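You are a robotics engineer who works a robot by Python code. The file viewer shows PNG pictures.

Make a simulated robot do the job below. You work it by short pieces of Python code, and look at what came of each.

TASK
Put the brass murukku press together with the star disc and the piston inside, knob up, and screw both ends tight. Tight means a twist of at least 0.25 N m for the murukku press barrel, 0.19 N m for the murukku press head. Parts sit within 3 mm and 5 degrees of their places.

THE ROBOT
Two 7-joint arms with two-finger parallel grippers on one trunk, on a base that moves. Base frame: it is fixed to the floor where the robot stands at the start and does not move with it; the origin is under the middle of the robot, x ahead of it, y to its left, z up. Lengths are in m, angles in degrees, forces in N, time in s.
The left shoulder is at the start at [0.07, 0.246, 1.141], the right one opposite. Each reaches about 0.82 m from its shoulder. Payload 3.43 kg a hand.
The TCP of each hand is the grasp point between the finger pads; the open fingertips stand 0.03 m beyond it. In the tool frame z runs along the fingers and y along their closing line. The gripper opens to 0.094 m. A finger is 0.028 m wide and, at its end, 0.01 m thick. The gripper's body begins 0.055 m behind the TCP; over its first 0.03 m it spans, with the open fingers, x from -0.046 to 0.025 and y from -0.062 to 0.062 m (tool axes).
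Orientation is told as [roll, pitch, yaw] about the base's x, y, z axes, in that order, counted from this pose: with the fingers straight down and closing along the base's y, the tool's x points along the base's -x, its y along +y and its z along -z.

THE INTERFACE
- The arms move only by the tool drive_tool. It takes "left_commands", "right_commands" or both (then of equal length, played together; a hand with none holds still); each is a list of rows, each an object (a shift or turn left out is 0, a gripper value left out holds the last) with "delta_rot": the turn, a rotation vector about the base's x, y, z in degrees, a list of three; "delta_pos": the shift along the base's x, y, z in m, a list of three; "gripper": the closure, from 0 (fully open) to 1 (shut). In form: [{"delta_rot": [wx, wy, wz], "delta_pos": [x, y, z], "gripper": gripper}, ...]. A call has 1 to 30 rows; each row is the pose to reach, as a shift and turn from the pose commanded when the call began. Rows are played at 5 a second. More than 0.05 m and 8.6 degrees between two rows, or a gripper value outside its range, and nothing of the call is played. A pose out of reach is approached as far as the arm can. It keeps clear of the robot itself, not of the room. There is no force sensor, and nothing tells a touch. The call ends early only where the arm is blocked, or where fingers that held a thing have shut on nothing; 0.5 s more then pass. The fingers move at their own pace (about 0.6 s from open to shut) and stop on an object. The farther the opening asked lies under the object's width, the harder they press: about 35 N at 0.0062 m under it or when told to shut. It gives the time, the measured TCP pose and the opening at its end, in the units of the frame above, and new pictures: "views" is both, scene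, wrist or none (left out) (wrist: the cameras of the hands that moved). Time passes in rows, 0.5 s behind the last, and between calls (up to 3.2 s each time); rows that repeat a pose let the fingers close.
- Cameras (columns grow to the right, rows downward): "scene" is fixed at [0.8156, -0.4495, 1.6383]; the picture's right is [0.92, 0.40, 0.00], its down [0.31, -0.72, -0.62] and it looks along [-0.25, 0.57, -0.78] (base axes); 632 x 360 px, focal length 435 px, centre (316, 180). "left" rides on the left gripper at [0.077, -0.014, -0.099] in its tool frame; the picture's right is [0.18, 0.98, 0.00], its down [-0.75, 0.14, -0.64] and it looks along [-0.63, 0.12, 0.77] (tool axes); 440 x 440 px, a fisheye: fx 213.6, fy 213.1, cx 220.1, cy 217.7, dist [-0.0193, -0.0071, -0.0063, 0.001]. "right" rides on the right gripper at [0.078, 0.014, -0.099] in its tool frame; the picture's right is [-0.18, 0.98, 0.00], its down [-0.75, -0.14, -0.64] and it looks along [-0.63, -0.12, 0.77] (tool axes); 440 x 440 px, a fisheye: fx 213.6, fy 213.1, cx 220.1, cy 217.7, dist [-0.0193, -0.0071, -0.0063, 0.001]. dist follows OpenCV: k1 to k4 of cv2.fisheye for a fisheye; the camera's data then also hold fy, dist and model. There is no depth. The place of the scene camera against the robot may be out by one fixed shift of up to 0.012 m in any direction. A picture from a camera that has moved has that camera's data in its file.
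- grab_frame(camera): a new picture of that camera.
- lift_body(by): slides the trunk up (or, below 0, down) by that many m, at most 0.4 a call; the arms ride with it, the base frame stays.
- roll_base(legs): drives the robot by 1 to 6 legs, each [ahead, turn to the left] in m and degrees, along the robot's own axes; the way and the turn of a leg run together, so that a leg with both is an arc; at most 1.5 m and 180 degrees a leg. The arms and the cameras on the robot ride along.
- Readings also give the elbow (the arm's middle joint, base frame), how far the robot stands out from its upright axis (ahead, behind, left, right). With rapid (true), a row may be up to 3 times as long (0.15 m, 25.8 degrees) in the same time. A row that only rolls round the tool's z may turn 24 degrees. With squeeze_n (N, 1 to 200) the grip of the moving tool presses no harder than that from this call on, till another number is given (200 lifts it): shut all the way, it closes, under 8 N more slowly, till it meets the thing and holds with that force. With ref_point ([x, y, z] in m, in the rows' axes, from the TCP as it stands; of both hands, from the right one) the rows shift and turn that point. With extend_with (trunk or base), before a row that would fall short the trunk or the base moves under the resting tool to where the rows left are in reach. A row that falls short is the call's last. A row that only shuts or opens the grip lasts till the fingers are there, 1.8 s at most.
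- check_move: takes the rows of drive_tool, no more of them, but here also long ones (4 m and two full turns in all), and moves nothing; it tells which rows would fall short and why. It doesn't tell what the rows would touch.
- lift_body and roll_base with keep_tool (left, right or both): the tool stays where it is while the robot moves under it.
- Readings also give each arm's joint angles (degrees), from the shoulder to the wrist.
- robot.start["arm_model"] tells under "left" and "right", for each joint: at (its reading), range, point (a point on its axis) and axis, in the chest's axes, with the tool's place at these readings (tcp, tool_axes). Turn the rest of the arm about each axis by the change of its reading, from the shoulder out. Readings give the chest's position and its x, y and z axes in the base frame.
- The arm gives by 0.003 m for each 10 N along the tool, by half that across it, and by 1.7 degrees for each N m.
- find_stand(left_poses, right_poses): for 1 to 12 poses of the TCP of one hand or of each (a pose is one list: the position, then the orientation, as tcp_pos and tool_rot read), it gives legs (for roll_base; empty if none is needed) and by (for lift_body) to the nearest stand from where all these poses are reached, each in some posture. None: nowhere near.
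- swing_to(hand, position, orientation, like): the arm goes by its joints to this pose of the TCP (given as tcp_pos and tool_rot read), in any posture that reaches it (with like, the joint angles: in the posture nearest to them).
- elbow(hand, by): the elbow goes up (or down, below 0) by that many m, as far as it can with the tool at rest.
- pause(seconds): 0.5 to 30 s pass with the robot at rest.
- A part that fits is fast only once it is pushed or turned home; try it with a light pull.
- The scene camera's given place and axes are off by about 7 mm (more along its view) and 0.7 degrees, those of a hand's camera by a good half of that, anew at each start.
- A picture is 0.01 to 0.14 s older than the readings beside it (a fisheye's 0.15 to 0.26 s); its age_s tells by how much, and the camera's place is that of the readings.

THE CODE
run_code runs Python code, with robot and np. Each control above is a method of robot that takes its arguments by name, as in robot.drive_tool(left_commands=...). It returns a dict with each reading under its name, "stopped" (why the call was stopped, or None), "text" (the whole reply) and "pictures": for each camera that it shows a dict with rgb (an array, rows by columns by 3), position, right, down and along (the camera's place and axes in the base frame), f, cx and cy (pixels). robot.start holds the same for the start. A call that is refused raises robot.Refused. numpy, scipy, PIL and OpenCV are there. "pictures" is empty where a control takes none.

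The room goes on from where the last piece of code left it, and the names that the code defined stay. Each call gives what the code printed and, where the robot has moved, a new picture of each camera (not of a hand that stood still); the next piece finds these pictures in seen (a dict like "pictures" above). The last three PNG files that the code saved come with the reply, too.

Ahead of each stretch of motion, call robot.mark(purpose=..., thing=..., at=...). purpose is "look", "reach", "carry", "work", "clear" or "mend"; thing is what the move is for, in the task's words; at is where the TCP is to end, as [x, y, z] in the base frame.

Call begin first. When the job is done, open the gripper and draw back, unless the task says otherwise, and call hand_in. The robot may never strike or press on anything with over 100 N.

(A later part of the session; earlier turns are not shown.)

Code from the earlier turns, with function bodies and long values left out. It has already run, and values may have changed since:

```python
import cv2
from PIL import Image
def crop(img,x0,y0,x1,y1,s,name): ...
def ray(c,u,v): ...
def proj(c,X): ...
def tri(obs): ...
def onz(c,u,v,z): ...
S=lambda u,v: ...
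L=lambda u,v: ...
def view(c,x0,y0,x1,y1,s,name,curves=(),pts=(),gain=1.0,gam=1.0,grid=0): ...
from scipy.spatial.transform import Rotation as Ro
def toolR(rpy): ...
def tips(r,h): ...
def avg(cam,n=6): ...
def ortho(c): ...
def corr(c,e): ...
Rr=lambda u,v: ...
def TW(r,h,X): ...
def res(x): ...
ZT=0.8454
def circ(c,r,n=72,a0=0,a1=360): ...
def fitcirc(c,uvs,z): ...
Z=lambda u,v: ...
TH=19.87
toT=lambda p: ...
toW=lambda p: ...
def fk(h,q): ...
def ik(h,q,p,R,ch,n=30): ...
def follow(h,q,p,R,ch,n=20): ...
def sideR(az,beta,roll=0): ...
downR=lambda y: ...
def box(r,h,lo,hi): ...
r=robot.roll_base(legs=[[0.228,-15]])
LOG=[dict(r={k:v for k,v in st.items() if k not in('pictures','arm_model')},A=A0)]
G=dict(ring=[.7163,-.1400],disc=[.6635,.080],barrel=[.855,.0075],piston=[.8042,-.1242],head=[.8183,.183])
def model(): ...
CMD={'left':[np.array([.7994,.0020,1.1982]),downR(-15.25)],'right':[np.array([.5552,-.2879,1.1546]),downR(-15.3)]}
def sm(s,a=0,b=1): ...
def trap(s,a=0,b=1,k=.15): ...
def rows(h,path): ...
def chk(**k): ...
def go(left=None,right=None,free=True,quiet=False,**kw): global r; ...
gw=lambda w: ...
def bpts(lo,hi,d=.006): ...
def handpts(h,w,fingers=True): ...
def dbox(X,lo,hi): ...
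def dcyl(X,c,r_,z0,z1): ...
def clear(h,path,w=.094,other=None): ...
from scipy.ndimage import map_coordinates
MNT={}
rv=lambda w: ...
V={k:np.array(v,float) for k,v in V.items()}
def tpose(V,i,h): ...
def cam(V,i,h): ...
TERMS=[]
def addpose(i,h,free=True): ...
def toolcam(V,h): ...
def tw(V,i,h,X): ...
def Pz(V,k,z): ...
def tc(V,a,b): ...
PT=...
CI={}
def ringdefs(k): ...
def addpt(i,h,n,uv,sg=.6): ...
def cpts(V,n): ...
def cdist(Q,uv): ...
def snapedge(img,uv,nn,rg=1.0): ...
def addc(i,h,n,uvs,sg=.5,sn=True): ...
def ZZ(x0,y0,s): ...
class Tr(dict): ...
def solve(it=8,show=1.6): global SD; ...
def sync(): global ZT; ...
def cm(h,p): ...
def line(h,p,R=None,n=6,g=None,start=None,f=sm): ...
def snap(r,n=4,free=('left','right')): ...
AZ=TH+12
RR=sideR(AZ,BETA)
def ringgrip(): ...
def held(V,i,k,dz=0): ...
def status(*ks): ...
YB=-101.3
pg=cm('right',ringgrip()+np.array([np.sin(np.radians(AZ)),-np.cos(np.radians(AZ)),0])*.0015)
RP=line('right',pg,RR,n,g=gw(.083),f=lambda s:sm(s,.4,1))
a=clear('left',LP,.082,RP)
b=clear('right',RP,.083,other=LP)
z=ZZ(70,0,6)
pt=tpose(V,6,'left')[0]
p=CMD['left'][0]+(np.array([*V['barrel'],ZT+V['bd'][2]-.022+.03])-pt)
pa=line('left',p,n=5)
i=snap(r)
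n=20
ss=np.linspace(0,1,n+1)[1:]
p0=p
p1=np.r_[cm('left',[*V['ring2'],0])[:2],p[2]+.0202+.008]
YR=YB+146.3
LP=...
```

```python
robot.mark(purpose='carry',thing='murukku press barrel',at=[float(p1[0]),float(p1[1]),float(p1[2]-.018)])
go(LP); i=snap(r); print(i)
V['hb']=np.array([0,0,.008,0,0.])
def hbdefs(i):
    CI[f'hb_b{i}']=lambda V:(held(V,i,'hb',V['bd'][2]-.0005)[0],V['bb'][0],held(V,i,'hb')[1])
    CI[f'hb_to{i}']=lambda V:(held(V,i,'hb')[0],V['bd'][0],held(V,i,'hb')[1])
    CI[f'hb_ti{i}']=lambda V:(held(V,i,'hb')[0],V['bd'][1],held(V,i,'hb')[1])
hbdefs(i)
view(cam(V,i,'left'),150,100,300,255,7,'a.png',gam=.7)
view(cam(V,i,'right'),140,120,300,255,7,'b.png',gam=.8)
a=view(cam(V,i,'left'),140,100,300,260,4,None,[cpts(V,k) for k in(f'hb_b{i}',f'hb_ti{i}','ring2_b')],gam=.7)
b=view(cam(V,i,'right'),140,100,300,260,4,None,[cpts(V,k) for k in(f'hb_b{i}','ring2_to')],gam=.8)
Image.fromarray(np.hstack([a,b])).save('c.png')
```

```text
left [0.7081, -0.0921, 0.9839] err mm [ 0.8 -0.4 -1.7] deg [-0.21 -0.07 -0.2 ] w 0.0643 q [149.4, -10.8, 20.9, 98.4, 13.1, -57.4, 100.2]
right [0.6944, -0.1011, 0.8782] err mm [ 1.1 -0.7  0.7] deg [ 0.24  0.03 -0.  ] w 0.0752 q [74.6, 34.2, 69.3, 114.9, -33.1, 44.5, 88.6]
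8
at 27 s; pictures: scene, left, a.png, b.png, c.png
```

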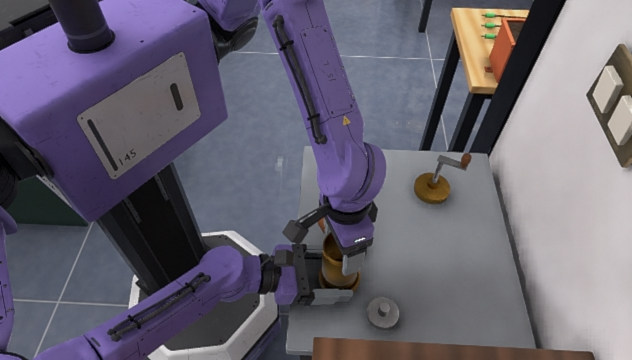

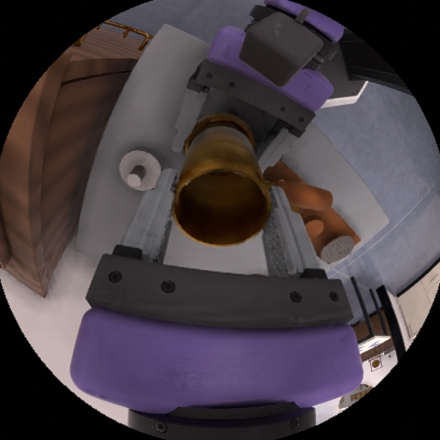

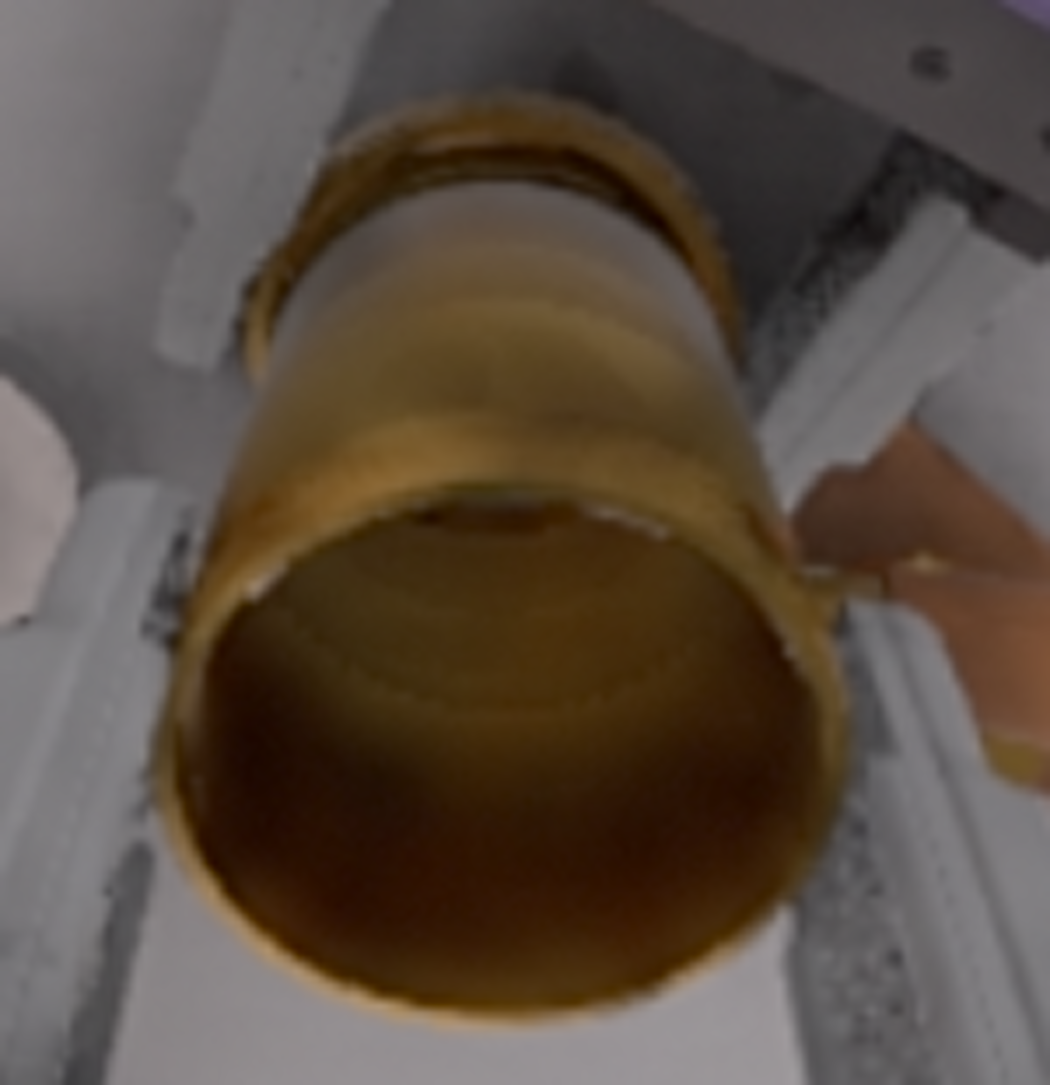

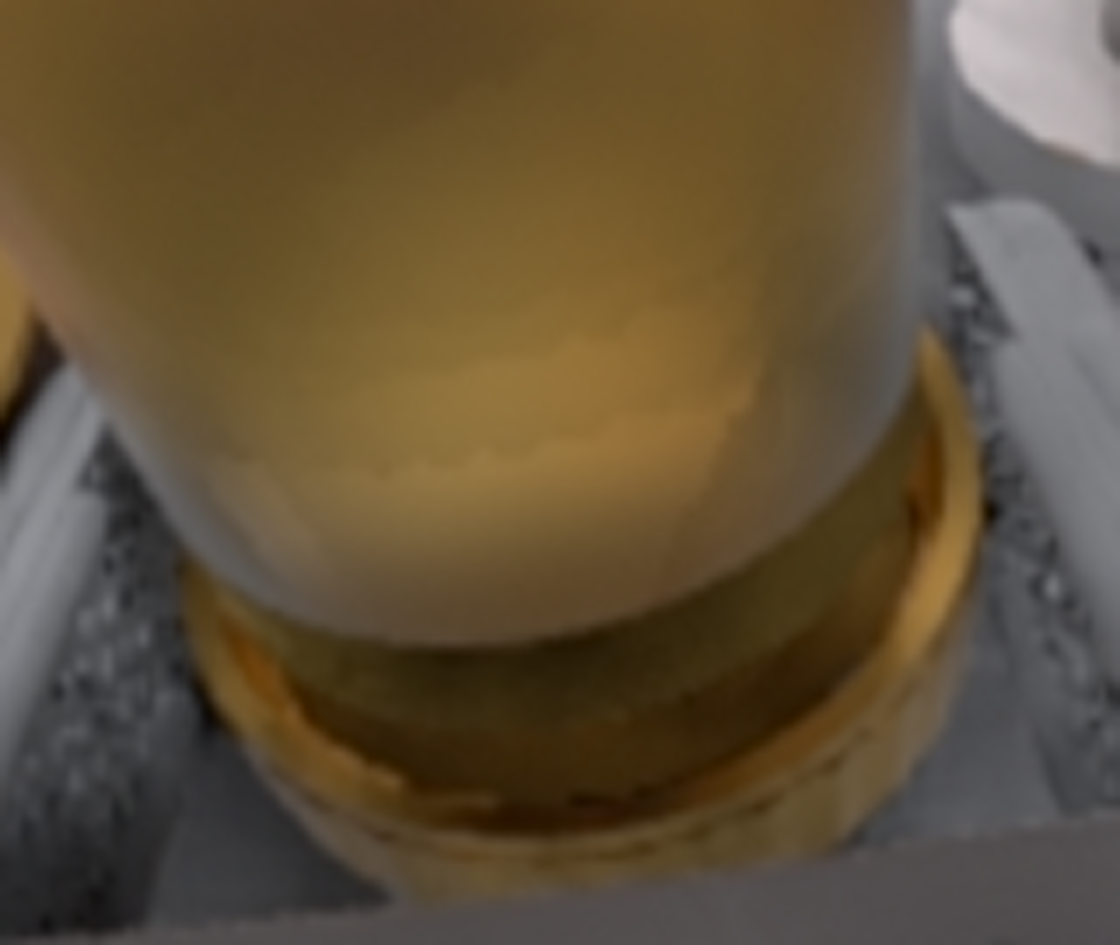

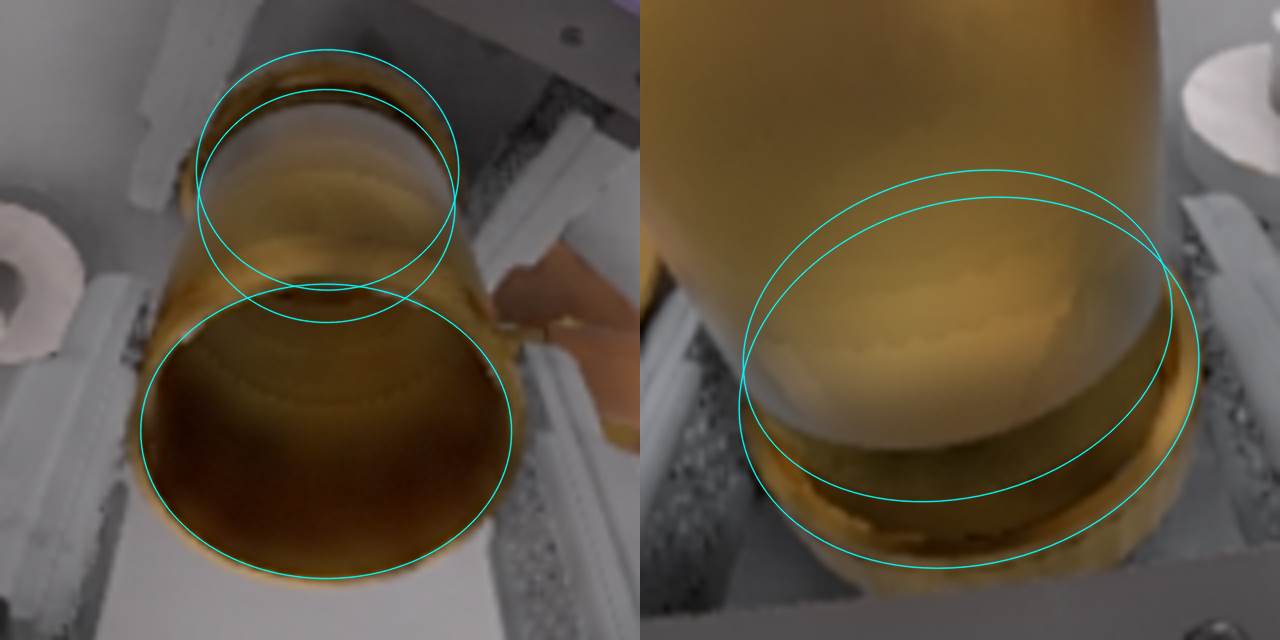

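```python
V['band']=np.array([.0322,.011]); TERMS.append(('bandp',lambda V:np.r_[(V['band']-[.0322,.011])/[.0003,.002],V['hb'][[1,3,4]]/[.0003,.005,.006],(V['bd'][0]-.0322)/.0003]))
CI['band8']=lambda V:(held(V,8,'hb',V['bd'][2]-V['band'][1])[0],V['band'][0],held(V,8,'hb')[1])
CI['band0']=lambda V:(Pz(V,'barrel',V['band'][1]),V['band'][0])
addc(4,'left','band0',ZZ(190,20,5)((895,860),(915,795),(985,713),(1035,692)))
z=ZZ(140,120,7)
addc(8,'right','band8',z((230,585),(330,634),(450,647),(580,632),(700,586),(810,515),(890,425)))
addc(8,'right','hb_b8',z((330,700),(450,733),(640,705),(780,630),(870,550)))
addc(8,'right','ring2_to',z((982,480),(240,745),(183,590)));addc(8,'right','ring2_ti',z((946,480),(890,640),(720,765),(290,730)))
TERMS.append(('tie68',lambda V:np.r_[(tpose(V,6,'right')[0]-tpose(V,8,'right')[0])/.0001,cv2.Rodrigues(tpose(V,6,'right')[1]@tpose(V,8,'right')[1].T@rv([.01,0,0]))[0].ravel()/.0005-[20,0,0]]))
z=ZZ(150,100,7)
addc(8,'left','band8',z((300,287),(380,213),(500,179),(610,202),(695,272)))
addc(8,'left','hb_to8',z((159,770),(215,910),(340,995),(510,1026),(680,985),(790,905),(850,750)))
addc(8,'left','ring2_b',z((410,107),(510,87),(610,112),(680,170)));addc(8,'left','ring2_to',z((243,340),(745,320)))
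addpt(8,'left','pknob',(134,180.5),1.0)
solve(4,2.5); status('Eleft','oleft','ring2','hb','band','bd','bb','rd')
c,Rb=held(V,8,'hb',V['bd'][2]); d=c-Pz(V,'ring2',V['rd'][3]); print('barrel bottom - ring top mm',d*1000,'axis',Rb[:,2],'tcp',tpose(V,8,'left')[0],CMD['left'][0])
view(cam(V,8,'left'),90,0,400,280,4,'a.png',[cpts(V,k) for k in('p_t','p_k','sieve','ring2_b','band8')],[PT['tc3'](V),PT['tc1'](V),PT['rack1'](V)],gam=.7);
```

```text
cost 398.8514693466104 step 2.876338388878032e-05
4left:ring_ti [ 4.1  2.7  0.2  0.   3.7  2.7 -0.5]
Eleft [-0.0009 -0.0049 -0.0022  0.0014 -0.0012 -0.0042] [0.3 0.3 0.5 1.4 1.6 1.4]
oleft [ 0.001   0.0001 -0.0008 -0.      0.0003 -0.0008] [0.2 0.2 0.3 0.7 0.7 0.7]
ring2 [ 0.7086 -0.0919] [0.3 0.3]
hb [-0.0005  0.0001  0.0085  0.0019 -0.0023] [0.6 0.2 0.7 3.3 5.2]
band [0.0324 0.0117] [0.2 0.5]
bd [0.0317 0.0294 0.0986] [0.2 0.1 0.3]
bb [0.0326] [0.2]
rd [0.0375 0.0341 0.0259 0.0202 0.002 ] [ 0.1  0.1  0.4  0.3 31.6]
barrel bottom - ring top mm [0.3405 0.4102 8.6002] axis [ 0.0037 -0.0021 -1.    ] tcp [ 0.7082 -0.0917  0.9848] [ 0.7073 -0.0917  0.9856]
at 27 s; pictures: a.png
```

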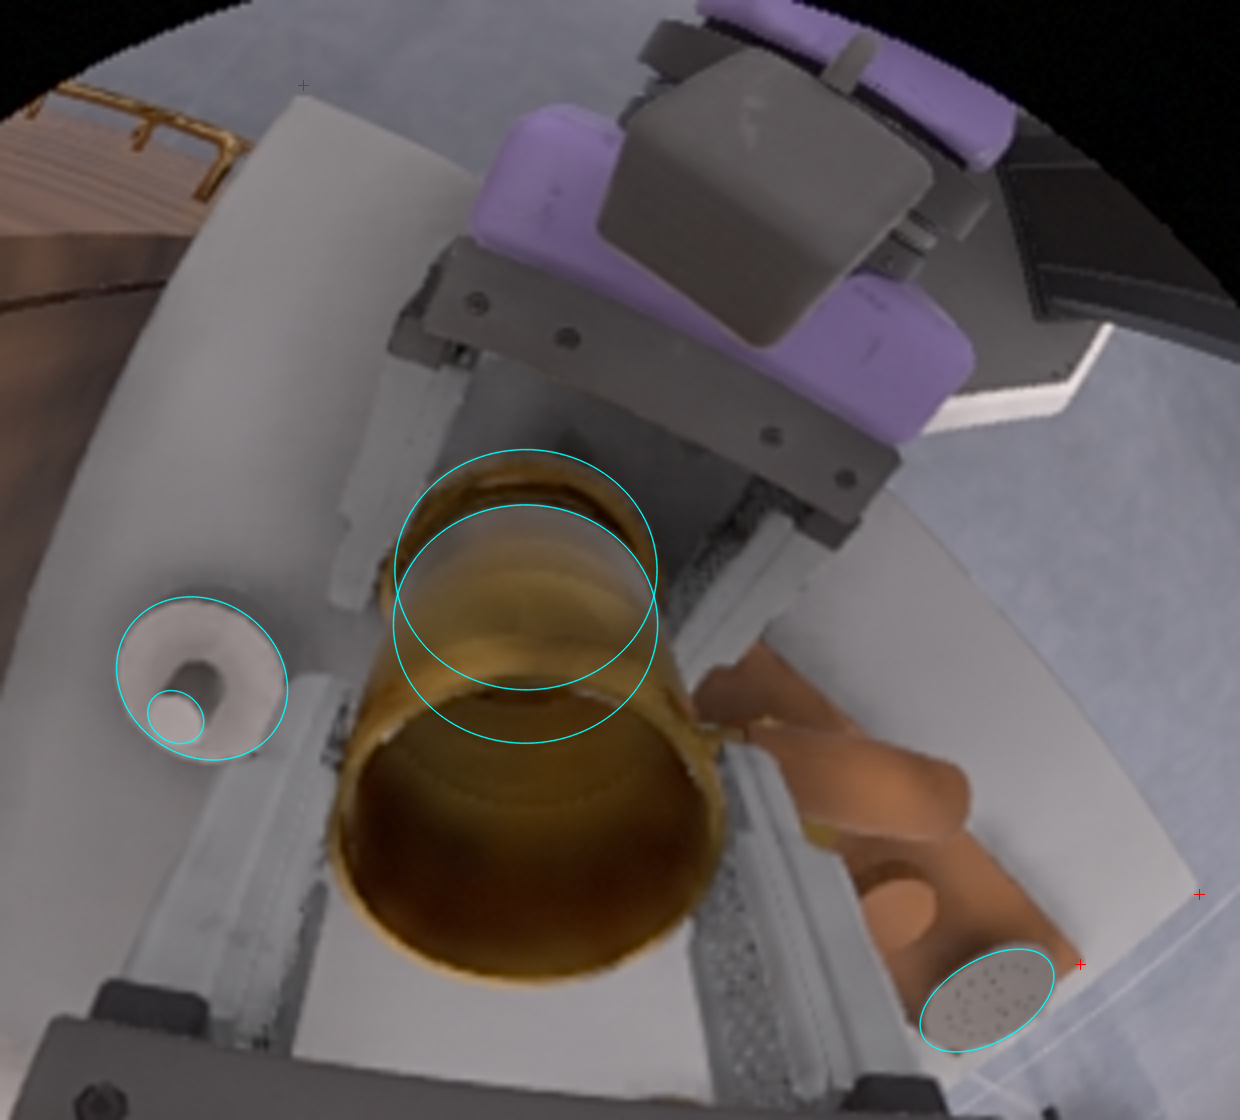

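```python
def zest(i,h='left'):
    l=LOG[i]; rr=l['r']; R=toolR(rr[h+'_tool_rot'])
    a=np.array(rr[h+'_tcp_pos']); b=l['A'][h]['position']-R@MNT[h][0]
    pf,Rf,_,_=fk(h,rr[h+'_joint angles']); Rc=Ro.from_euler('z',-15.26,degrees=True).as_matrix(); c=Rc@pf+[.2203,-.029,1.1411]
    pc,Rcm=l['cmd'][h]; w=lambda R:Ro.from_matrix(R@Rcm.T).as_rotvec(degrees=True).round(2)
    print(i,h,'err mm',((a-pc)*1e3).round(1),((b-pc)*1e3).round(1),((c-pc)*1e3).round(1),'rot',w(R),w(ortho(l['A'][h])@MNT[h][1].T),w(Rc@Rf),'chest',rr['chest position'][2])
for j in range(2,9): zest(j)
ZH=CMD['left'][0][2]-(d[2]+V['rd'][3]-.0041)  # commanded z with the barrel home
AX=CMD['left'][0][:2]-d[:2]*.7
p=np.r_[AX,ZH+.0085]
robot.mark(purpose='carry',thing='murukku press barrel',at=list(map(float,p)))
go(line('left',p,n=5),free=False); i=snap(r,free=('right',)); zest(i)
def two(i,j,h='right',box=(60,0,380,270),s=2,name='a.png',gam=.8):
    Image.fromarray(np.hstack([view(cam(V,k,h),*box,s,None,gam=gam) for k in(i,j)])).save(name)
two(8,i)
```

```text
2 left err mm [ 2.4 -0.2 -0.6] [ 0.2 -0.4 -0.7] [ 1.1  0.6 -0.5] rot [-0.09 -0.03  0.13] [-0.07 -0.06  0.26] [-0.04 -0.03  0.18] chest 1.1408
3 left err mm [ 0.4  0.  -1.8] [ 0.6  0.4 -1.9] [ 0.4 -0.  -0.7] rot [0.   0.   0.13] [-0.04 -0.09  0.13] [-0.03 -0.    0.16] chest 1.1408
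4 left err mm [1.8 0.5 0.4] [ 1.5  0.7 -0.6] [ 0.5 -0.8  0.1] rot [0.   0.   0.03] [-0.09  0.03  0.1 ] [-0.04 -0.05  0.17] chest 1.1411
5 left err mm [ 1.1 -0.1 -0.8] [ 1.3  0.3 -0.5] [ 1.1 -0.6 -0.1] rot [0.   0.   0.03] [-0.04  0.01  0.1 ] [-0.03  0.03  0.24] chest 1.1411
6 left err mm [ 0.9 -0.1 -2.2] [ 0.8  0.5 -2.1] [ 0.7  0.5 -1.7] rot [ 0.29 -0.06  0.2 ] [ 0.26 -0.17  0.2 ] [ 0.21 -0.12  0.28] chest 1.1412
7 left err mm [ 1.9  1.4 -0.2] [ 1.2  1.4 -2.6] [ 1.6  1.2 -0.4] rot [ 0.18 -0.14 -0.  ] [ 0.15 -0.14 -0.15] [ 0.12 -0.24 -0.07] chest 1.1412
8 left err mm [ 0.8 -0.4 -1.7] [ 0.9 -0.7 -1. ] [-0.  -0.5 -0.6] rot [-0.21 -0.07 -0.2 ] [-0.18 -0.16 -0.23] [-0.24 -0.13 -0.17] chest 1.1408
left [0.7091, -0.0927, 0.9699] err mm [ 2.  -0.7  0.5] deg [-0.21 -0.07 -0.2 ] w 0.0643 q [147.7, -11.6, 20.4, 98.5, 12.6, -55.1, 99.4]
right [0.6943, -0.1011, 0.8782] err mm [ 1.  -0.7  0.7] deg [0.16 0.1  0.1 ] w 0.0752 q [74.6, 34.2, 69.3, 114.8, -33.1, 44.4, 88.6]
9 left err mm [ 2.  -0.7  0.5] [ 1.6 -2.3 -1.9] [ 0.6 -0.5  0.5] rot [-0.21 -0.07 -0.2 ] [-0.08 -0.14 -0.26] [-0.19 -0.14 -0.15] chest 1.1409
at 28 s; pictures: scene, left, a.png
```

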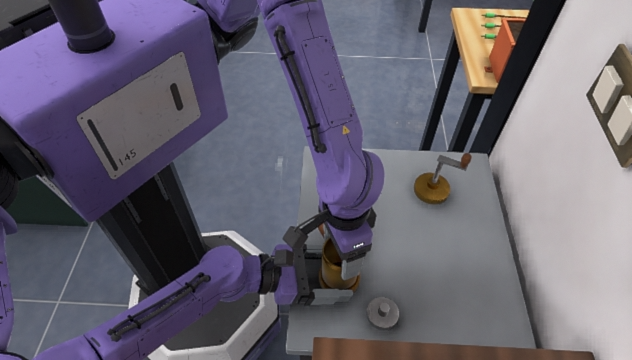

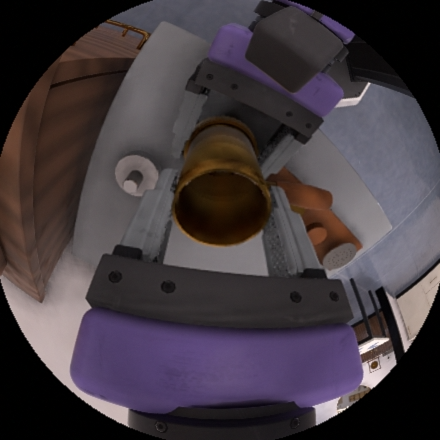

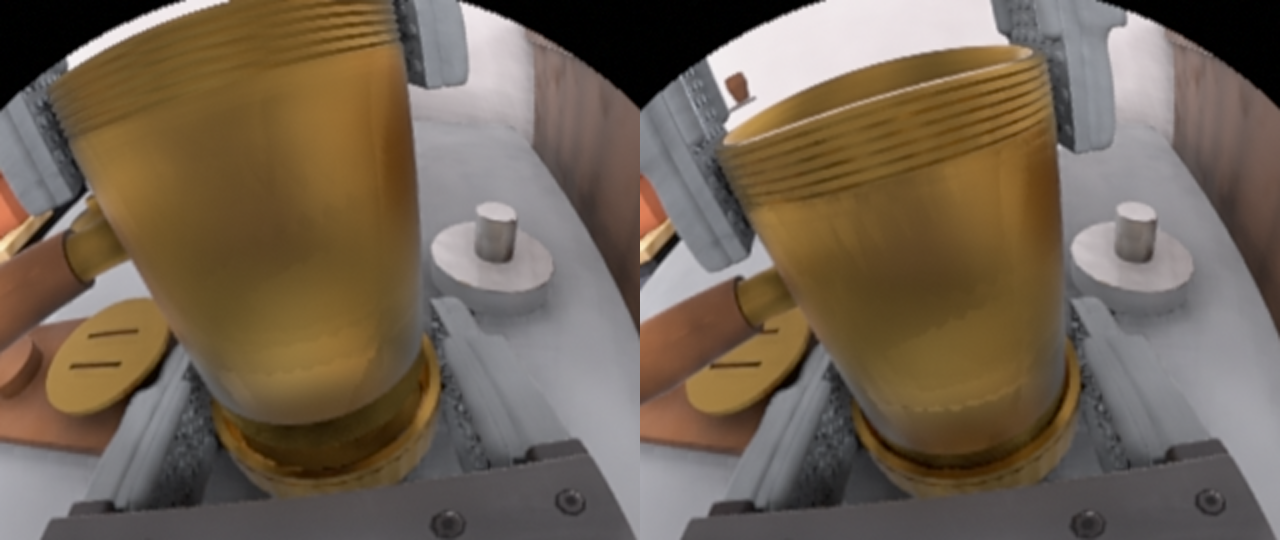

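```python
CR=cam(V,8,'right')
def rc(i): d=dict(CR); d['rgb']=LOG[i]['A']['right']['rgb']; return d
u=CR['position'][:2]-V['ring2']; AN=np.degrees(np.arctan2(u[1],u[0]))
def prof(i,r_=.0322,z0=.07,z1=.14,da=(-25,25)):
    zs=np.arange(z0,z1,.0001); out=[]; img=LOG[i]['A']['right']['rgb']
    for z_ in zs:
        q=proj(CR,circ(Pz(V,'ring2',z_),r_,20,AN+da[0],AN+da[1])); out.append([map_coordinates(img[...,c],q.T[::-1],order=1).mean() for c in range(3)])
    return zs,np.array(out)
def gauge(i):
    zs,pf=prof(i,z0=.085,z1=.125); b=pf[:,2]; j=np.argmax(b>(b.max()*.75+b[:20].mean()*.25)); g=pf.sum(1)
    from scipy.signal import find_peaks
    print('far rim edge',round(zs[j]*1e3,1),'grooves',(zs[find_peaks(-g,prominence=5)[0]]*1e3).round(1),'blue peaks',(zs[find_peaks(b,prominence=8)[0]]*1e3).round(1),'cmd above home',round((LOG[i]['cmd']['left'][0][2]-ZH)*1e3,1))
gauge(9)
view(rc(9),80,0,290,250,5,'a.png',[circ(Pz(V,'ring2',.0041+.0085+.0986),.0317),circ(Pz(V,'ring2',.0041+.0085+.0117),.0324)],gam=.8);
```

```text
far rim edge 118.0 grooves [101.5 103.5 105.5 107.5 109.4 111.4 114. ] blue peaks [102.5 104.4 106.5 108.5 110.6 113.2 124.8] cmd above home 8.5
at 28 s; pictures: a.png
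```

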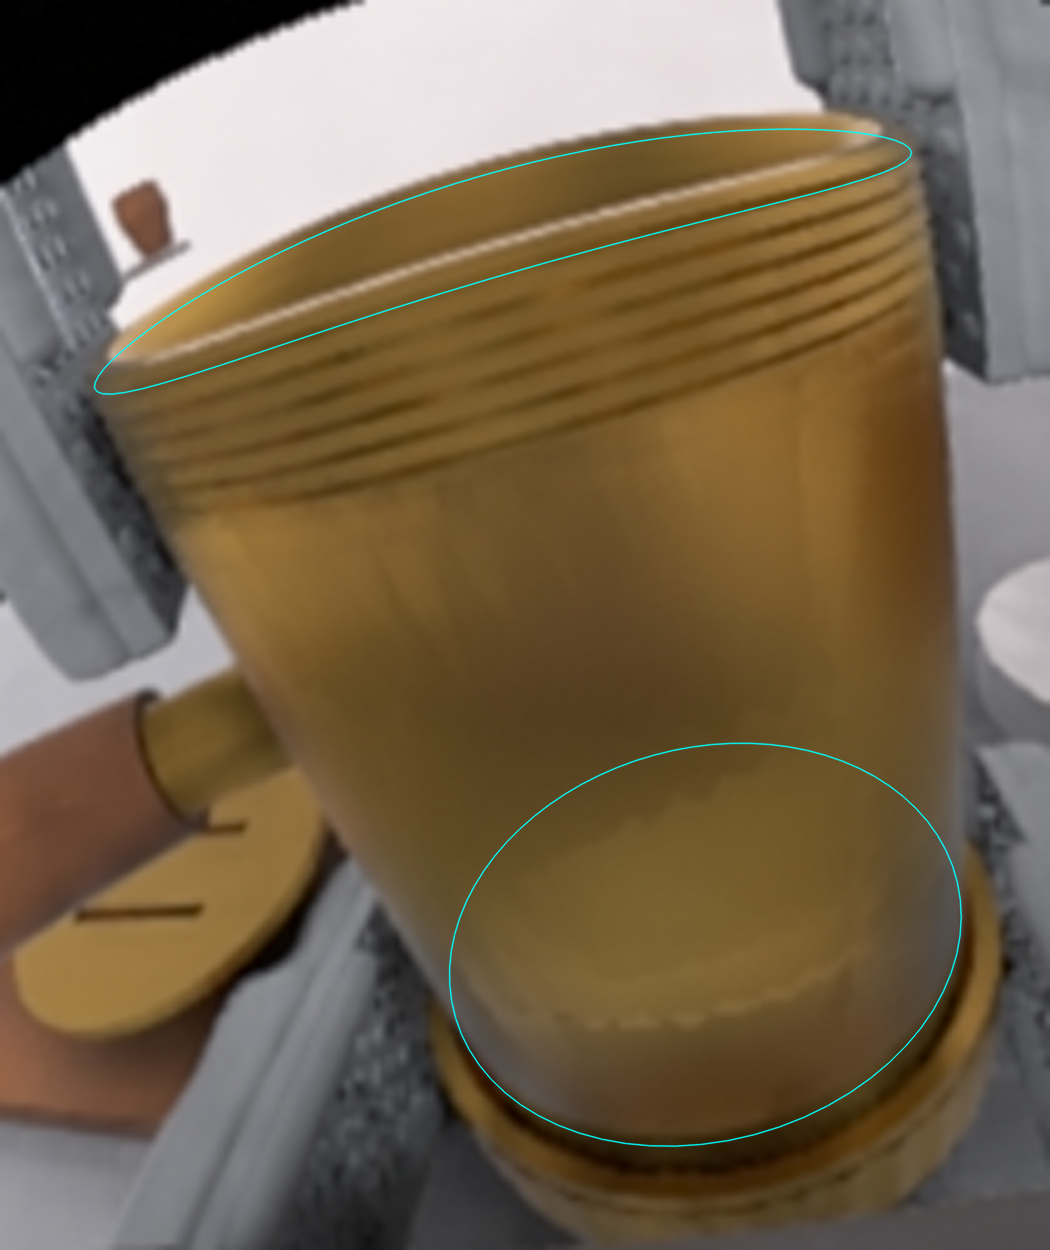

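```python
from scipy.signal import find_peaks
zs,pf=prof(8,z0=.105,z1=.13); print((zs[find_peaks(-pf.sum(1),prominence=4)[0]]*1e3).round(1),(LOG[8]['cmd']['left'][0][2]-ZH)*1e3)
for j in(8,9):
    zs,pf=prof(j,z0=.015,z1=.05); g=np.gradient(pf[:,2]); print(zs[g.argmax()]*1e3)
```

```text
[116.3 118.4 120.3 122.2 124.1 126.2 126.6 127.  128. ] 24.69596098407456
41.099999999999845
25.999999999999932
at 28 s; pictures: none, as the robot has not moved
```

```python
YAW=YR
def turn(dy,dz,step=15,g=None):
    global YAW
    n=int(np.ceil(abs(dy)/step)); p0=CMD['left'][0]; y0=YAW; YAW+=dy
    return [(p0+[0,0,dz*s],downR(y0+dy*s),g) for s in np.linspace(0,1,n+1)[1:]]
pa=turn(-100,-.002,8.4)
robot.mark(purpose='work',thing='murukku press barrel',at=list(map(float,pa[-1][0])))
go(pa,free=False); i=snap(r,free=()); zest(i); gauge(i); two(i-1,i)
```

```text
left [0.708, -0.0914, 0.9685] err mm [0.9 0.6 1.1] deg [0.22 0.03 0.2 ] w 0.0643 q [136.8, 7.7, 36.8, 98.1, -19.9, -63.6, 26.2]
right [0.6938, -0.1012, 0.8781] err mm [ 0.5 -0.8  0.6] deg [ 0.18  0.11 -0.1 ] w 0.0752 q [74.7, 34.2, 69.2, 115.0, -32.9, 44.5, 88.6]
10 left err mm [0.9 0.6 1.1] [ 1.  -1.1 -0.3] [ 0.5 -0.9  1.4] rot [0.22 0.03 0.2 ] [ 0.19 -0.07  0.04] [0.2  0.05 0.18] chest 1.1406
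far rim edge 102.3 grooves [114.2] blue peaks [104.1] cmd above home 6.5
at 31 s; pictures: scene, left, a.png
```

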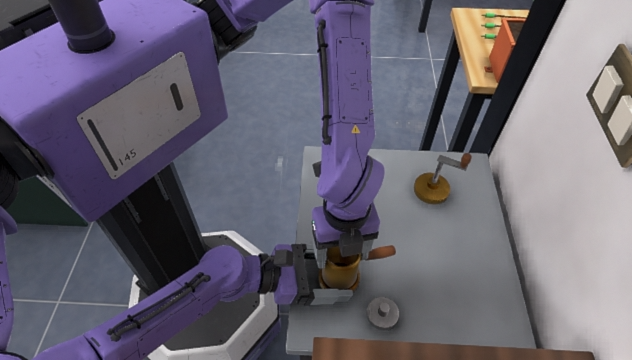

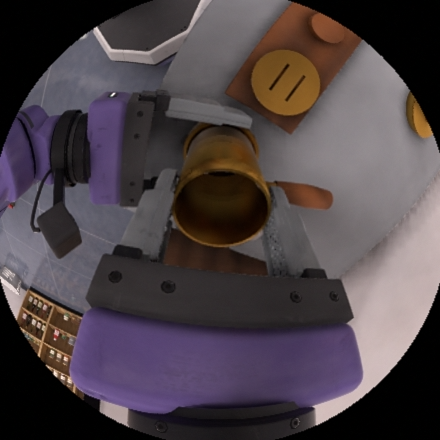

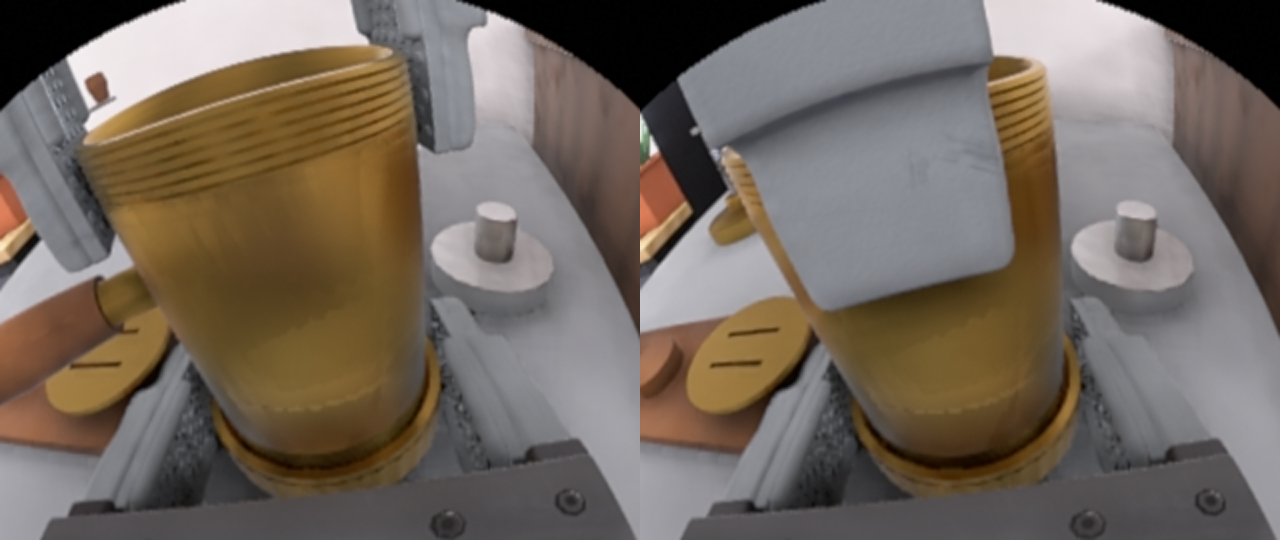

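```python
def gauge(i,das=((-15,15),(35,48),(-48,-35))):
    for da in das:
        zs,pf=prof(i,z0=.085,z1=.125,da=da); print(i,da,'grooves',(zs[find_peaks(-pf.sum(1),prominence=6)[0]]*1e3).round(1))
    zs,pf=prof(i,z0=.015,z1=.05); print('band',round(zs[np.gradient(pf[:,2])[60:].argmax()+60]*1e3,1),'cmd',round((LOG[i]['cmd']['left'][0][2]-ZH)*1e3,1))
gauge(9);gauge(10)
two(9,10,box=(150,150,300,260),s=4,gam=.7)
```

```text
9 (-15, 15) grooves [101.4 103.5 105.5 107.4 109.4 111.4 114. ]
9 (35, 48) grooves [ 99.3 101.6 103.6 105.6 107.6 109.6 111.6 113.5 116.7 119.8 122.7]
9 (-48, -35) grooves [101.7 103.4 105.4 107.4 109.3 111.4 115.4 119.2 122.4]
band 26.0 cmd 8.5
10 (-15, 15) grooves [114.3]
10 (35, 48) grooves [ 96.8  99.3 101.4 103.3 105.3 107.2 109.1 112.1]
10 (-48, -35) grooves [ 98.3 101.8 103.5 105.5 107.4 109.4 113.8]
band 44.4 cmd 6.5
at 31 s; pictures: a.png
```

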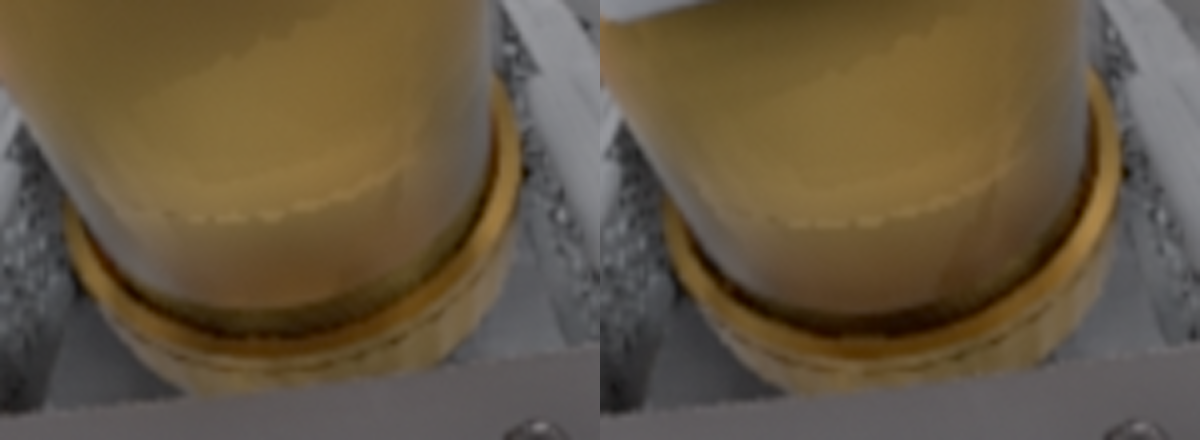

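```python
pa=turn(-100,-.0033,8.4)
robot.mark(purpose='work',thing='murukku press barrel',at=list(map(float,pa[-1][0])))
go(pa,free=False); i=snap(r,free=()); zest(i); gauge(i); two(i-1,i)
```

```text
left [0.7087, -0.0931, 0.9671] err mm [ 1.6 -1.1  3. ] deg [-0.04  0.09 -0.2 ] w 0.0643 q [121.4, 22.0, 56.0, 98.1, -39.2, -80.0, -55.4]
right [0.6937, -0.1012, 0.8781] err mm [ 0.4 -0.8  0.6] deg [ 0.24  0.14 -0.11] w 0.0752 q [74.6, 34.2, 69.3, 114.8, -33.1, 44.4, 88.7]
11 left err mm [ 1.6 -1.1  3. ] [0.7 0.6 3.8] [ 1.6 -0.3  3.2] rot [-0.04  0.09 -0.2 ] [-0.06  0.07 -0.18] [-0.02  0.05 -0.04] chest 1.1411
11 (-15, 15) grooves [ 98.9 100.9 102.8 104.8 106.7 108.6 111.2]
11 (35, 48) grooves [ 96.7  99.  100.9 102.9 104.8 106.7 108.7 111.5 117. ]
11 (-48, -35) grooves [ 99.2 101.3 103.  105.1 107.  108.9 110.7 114.6 117.9 120.7 123.3]
band 44.1 cmd 3.2
at 34 s; pictures: scene, left, a.png
```

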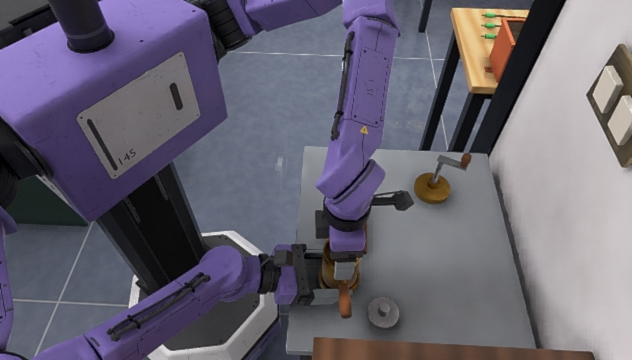

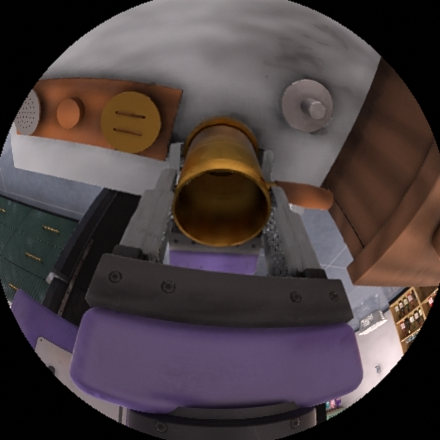

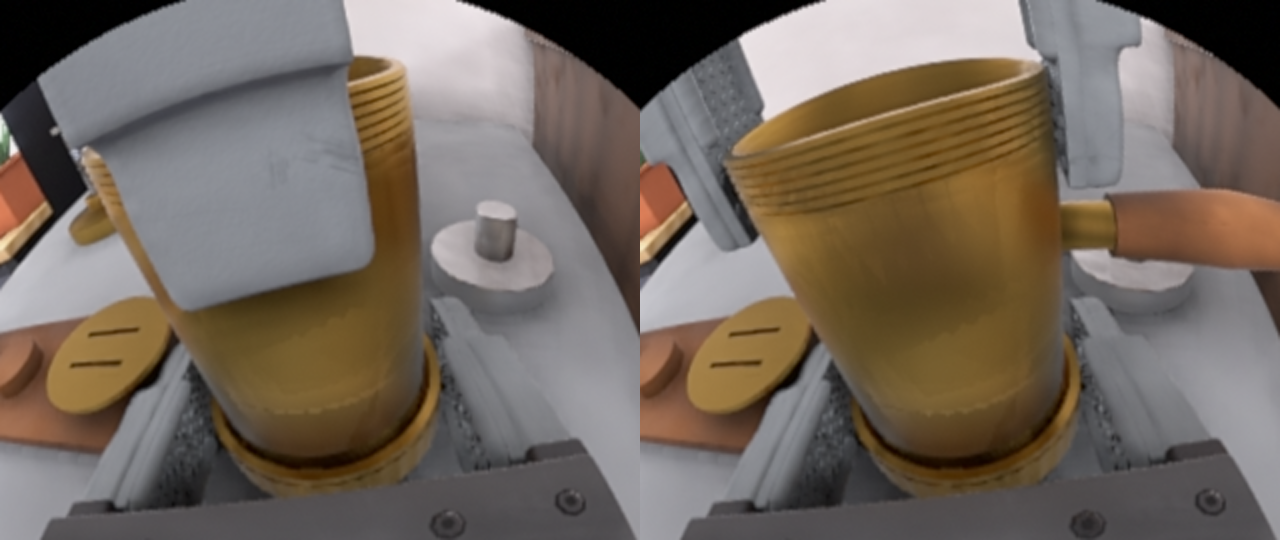

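```python
p0,Rl=CMD['left']; pr,Rr_=CMD['right']
LP=[(p0+[0,0,z_],Rl,None) for z_ in(.002,.004,.004,.0065,.009)]
RP=[(pr,Rr_,g) for g in(None,None,gw(.083),None,None)]
robot.mark(purpose='work',thing='murukku press barrel',at=list(map(float,LP[-1][0])))
go(LP,RP,free=False); i=snap(r); zest(i); gauge(i); two(i-1,i)
def ringz(i):
    zs,pf=prof(i,r_=.0341,z0=.012,z1=.04,da=(-30,30)); g=np.gradient(pf[:,0]); j=g.argmin(); return round(zs[j]*1e3,1)
print([ringz(j) for j in range(9,i+1)])
```

```text
left [0.7092, -0.0932, 0.9702] err mm [ 2.1 -1.2 -2.9] deg [ 0.27  0.13 -0.2 ] w 0.0643 q [122.0, 22.0, 56.1, 98.2, -38.5, -80.5, -55.3]
right [0.6942, -0.1014, 0.8779] err mm [ 0.9 -1.   0.4] deg [ 0.24  0.14 -0.21] w 0.0832 q [74.6, 34.2, 69.3, 114.9, -33.1, 44.5, 88.7]
12 left err mm [ 2.1 -1.2 -2.9] [ 2.   1.2 -2.8] [ 0.7 -0.4 -1.1] rot [ 0.27  0.13 -0.2 ] [ 0.13  0.09 -0.08] [ 0.06  0.06 -0.06] chest 1.1411
12 (-15, 15) grooves [101.7 103.6 105.6 107.5 109.5 111.4 113.9]
12 (35, 48) grooves [ 99.8 101.8 103.7 105.7 107.6 109.5 111.5 113.9 119.2]
12 (-48, -35) grooves [101.9 103.9 105.8 107.7 109.6 111.6 113.2 116.7 119.8 122.6]
band 46.7 cmd 12.2
[np.float64(20.3), np.float64(20.4), np.float64(20.4), np.float64(23.6)]
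at 36 s; pictures: scene, right, left, a.png
```

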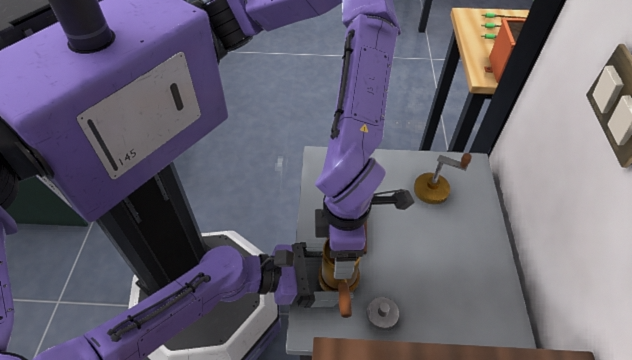

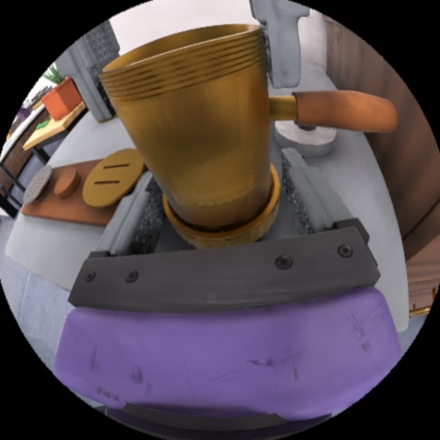

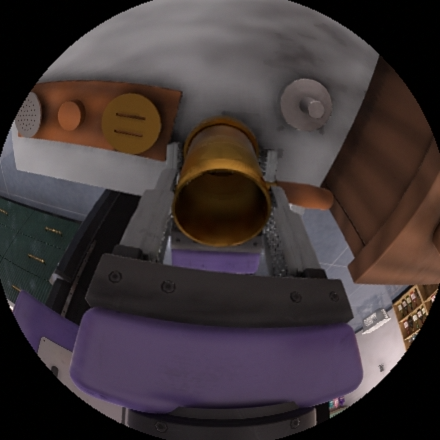

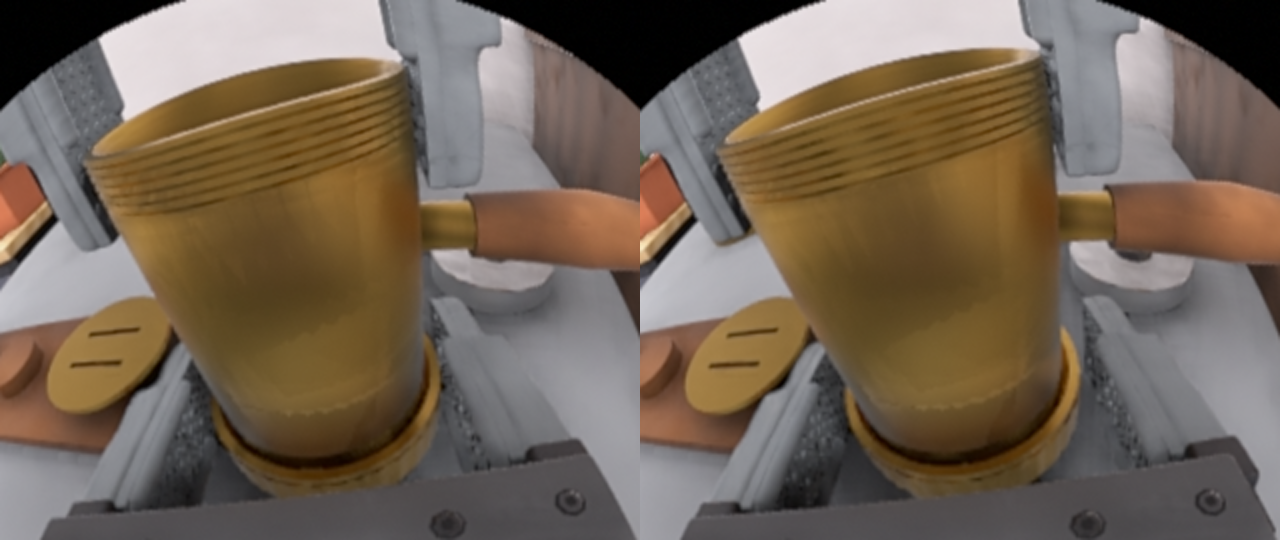

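```python
def turn(dy,dz=0,step=15,g=None):
    global YAW
    n=int(np.ceil(abs(dy)/step/.88)); p0=CMD['left'][0]; y0=YAW; YAW+=dy
    return [(p0+[0,0,dz*trap(s,k=.12)],downR(y0+dy*trap(s,k=.12)),g) for s in np.linspace(0,1,n+1)[1:]]
def rgrip(g,**k): return go(right=[(*CMD['right'],g)],free=False,quiet=True,**k)
robot.mark(purpose='work',thing='murukku press barrel',at=list(map(float,CMD['left'][0])))
go(turn(200,0,22),quiet=True); i=snap(r); zest(i); gauge(i,((-15,15),)); print(ringz(i))
rgrip(1.0,squeeze_n=10); print(r['right_width'])
go(turn(-200,0,16),free=False); i=snap(r,free=()); zest(i); zest(i,'right'); gauge(i,((-15,15),)); print(ringz(i)); two(i-1,i)
```

```text
13 left err mm [ 2.   0.3 -2.1] [ 3.4 -0.5 -2.2] [ 1.4 -0.  -1. ] rot [-0.14  0.14  0.1 ] [-0.09  0.1   0.02] [-0.07  0.02  0.03] chest 1.1408
13 (-15, 15) grooves [103.1 105.  107.  109.  110.9 112.9 115.3]
band 47.1 cmd 12.2
23.9
0.0753
left [0.7094, -0.0919, 0.9729] err mm [ 2.3  0.1 -0.2] deg [ 0.04 -0.09  0.3 ] w 0.064 q [121.9, 22.3, 56.5, 98.5, -38.9, -80.9, -54.5]
right [0.6939, -0.1022, 0.877] err mm [ 0.6 -1.8 -0.5] deg [ 0.    0.24 -0.29] w 0.0753 q [74.8, 34.2, 69.1, 115.2, -32.9, 44.8, 88.3]
14 left err mm [ 2.3  0.1 -0.2] [ 3.   0.4 -1.1] [ 0.2  0.2 -0.1] rot [ 0.04 -0.09  0.3 ] [ 0.05 -0.11  0.16] [ 0.13 -0.16  0.21] chest 1.1404
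14 right err mm [ 0.6 -1.8 -0.5] [-0.3 -3.5 -0.5] [-1.3 -0.4  0.8] rot [ 0.    0.24 -0.29] [ 0.09  0.25 -0.1 ] [ 0.06  0.12 -0.06] chest 1.1404
14 (-15, 15) grooves [102.6 104.6 106.5 108.5 110.4 112.3 114.8]
band 46.9 cmd 12.2
25.3
at 44 s; pictures: scene, right, a.png
```

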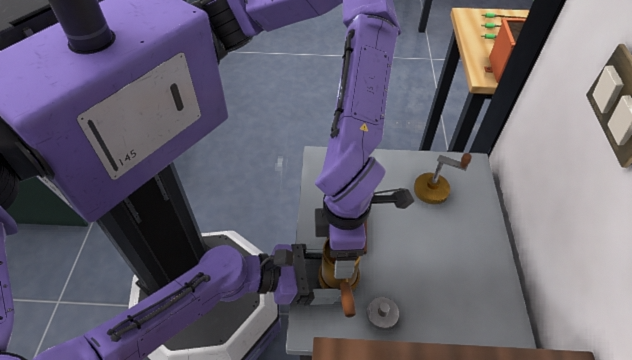

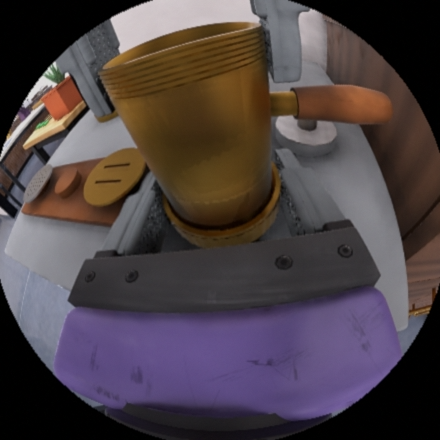

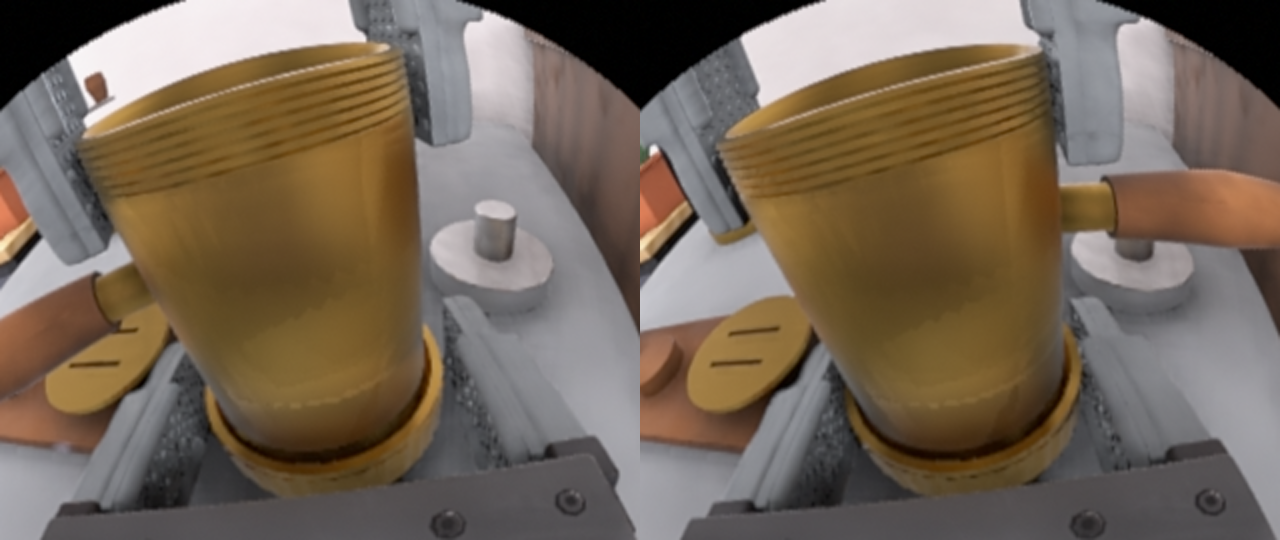

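```python
for j in range(9,15):
    zs,pf=prof(j,r_=.0332,z0=.012,z1=.035,da=(-25,25)); gr=np.gradient(pf[:,0]); gb=np.gradient(pf[:,2]); k=gr.argmin(); k2=k+5+gb[k+5:].argmax()
    print(j,round(zs[k]*1e3,1),round(zs[k2]*1e3,1),round((zs[k2]-zs[k])*1e3,1))
for j in range(11,15): zest(j,'right')
two(12,14,'left',(150,90,350,260),3,'a.png',.7)
a=[view(rc(j),150,170,300,255,4,None,gam=.7) for j in(11,12,13,14)]
Image.fromarray(np.vstack([np.hstack(a[:2]),np.hstack(a[2:])])).save('b.png')
```

```text
9 18.5 27.8 9.3
10 18.8 26.7 7.9
11 18.7 26.3 7.6
12 21.9 28.9 7.0
13 22.2 29.6 7.4
14 23.7 29.6 5.9
11 right err mm [ 0.4 -0.8  0.6] [ 0.8 -3.3  0.3] [ 0.6 -1.1  0.4] rot [ 0.24  0.14 -0.11] [ 0.23  0.14 -0.03] [ 0.24  0.07 -0.1 ] chest 1.1411
12 right err mm [ 0.9 -1.   0.4] [ 1.3 -3.5  0.1] [ 0.1 -0.8  0.6] rot [ 0.24  0.14 -0.21] [ 0.24  0.16 -0.06] [ 0.31  0.1  -0.12] chest 1.1411
13 right err mm [ 1.1 -1.4 -0.7] [ 1.5 -3.3 -0.1] [ 0.1 -0.8  0.6] rot [ 0.24  0.14 -0.21] [ 0.22  0.17 -0.06] [ 0.23  0.05 -0.09] chest 1.1408
14 right err mm [ 0.6 -1.8 -0.5] [-0.3 -3.5 -0.5] [-1.3 -0.4  0.8] rot [ 0.    0.24 -0.29] [ 0.09  0.25 -0.1 ] [ 0.06  0.12 -0.06] chest 1.1404
at 44 s; pictures: a.png, b.png
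```

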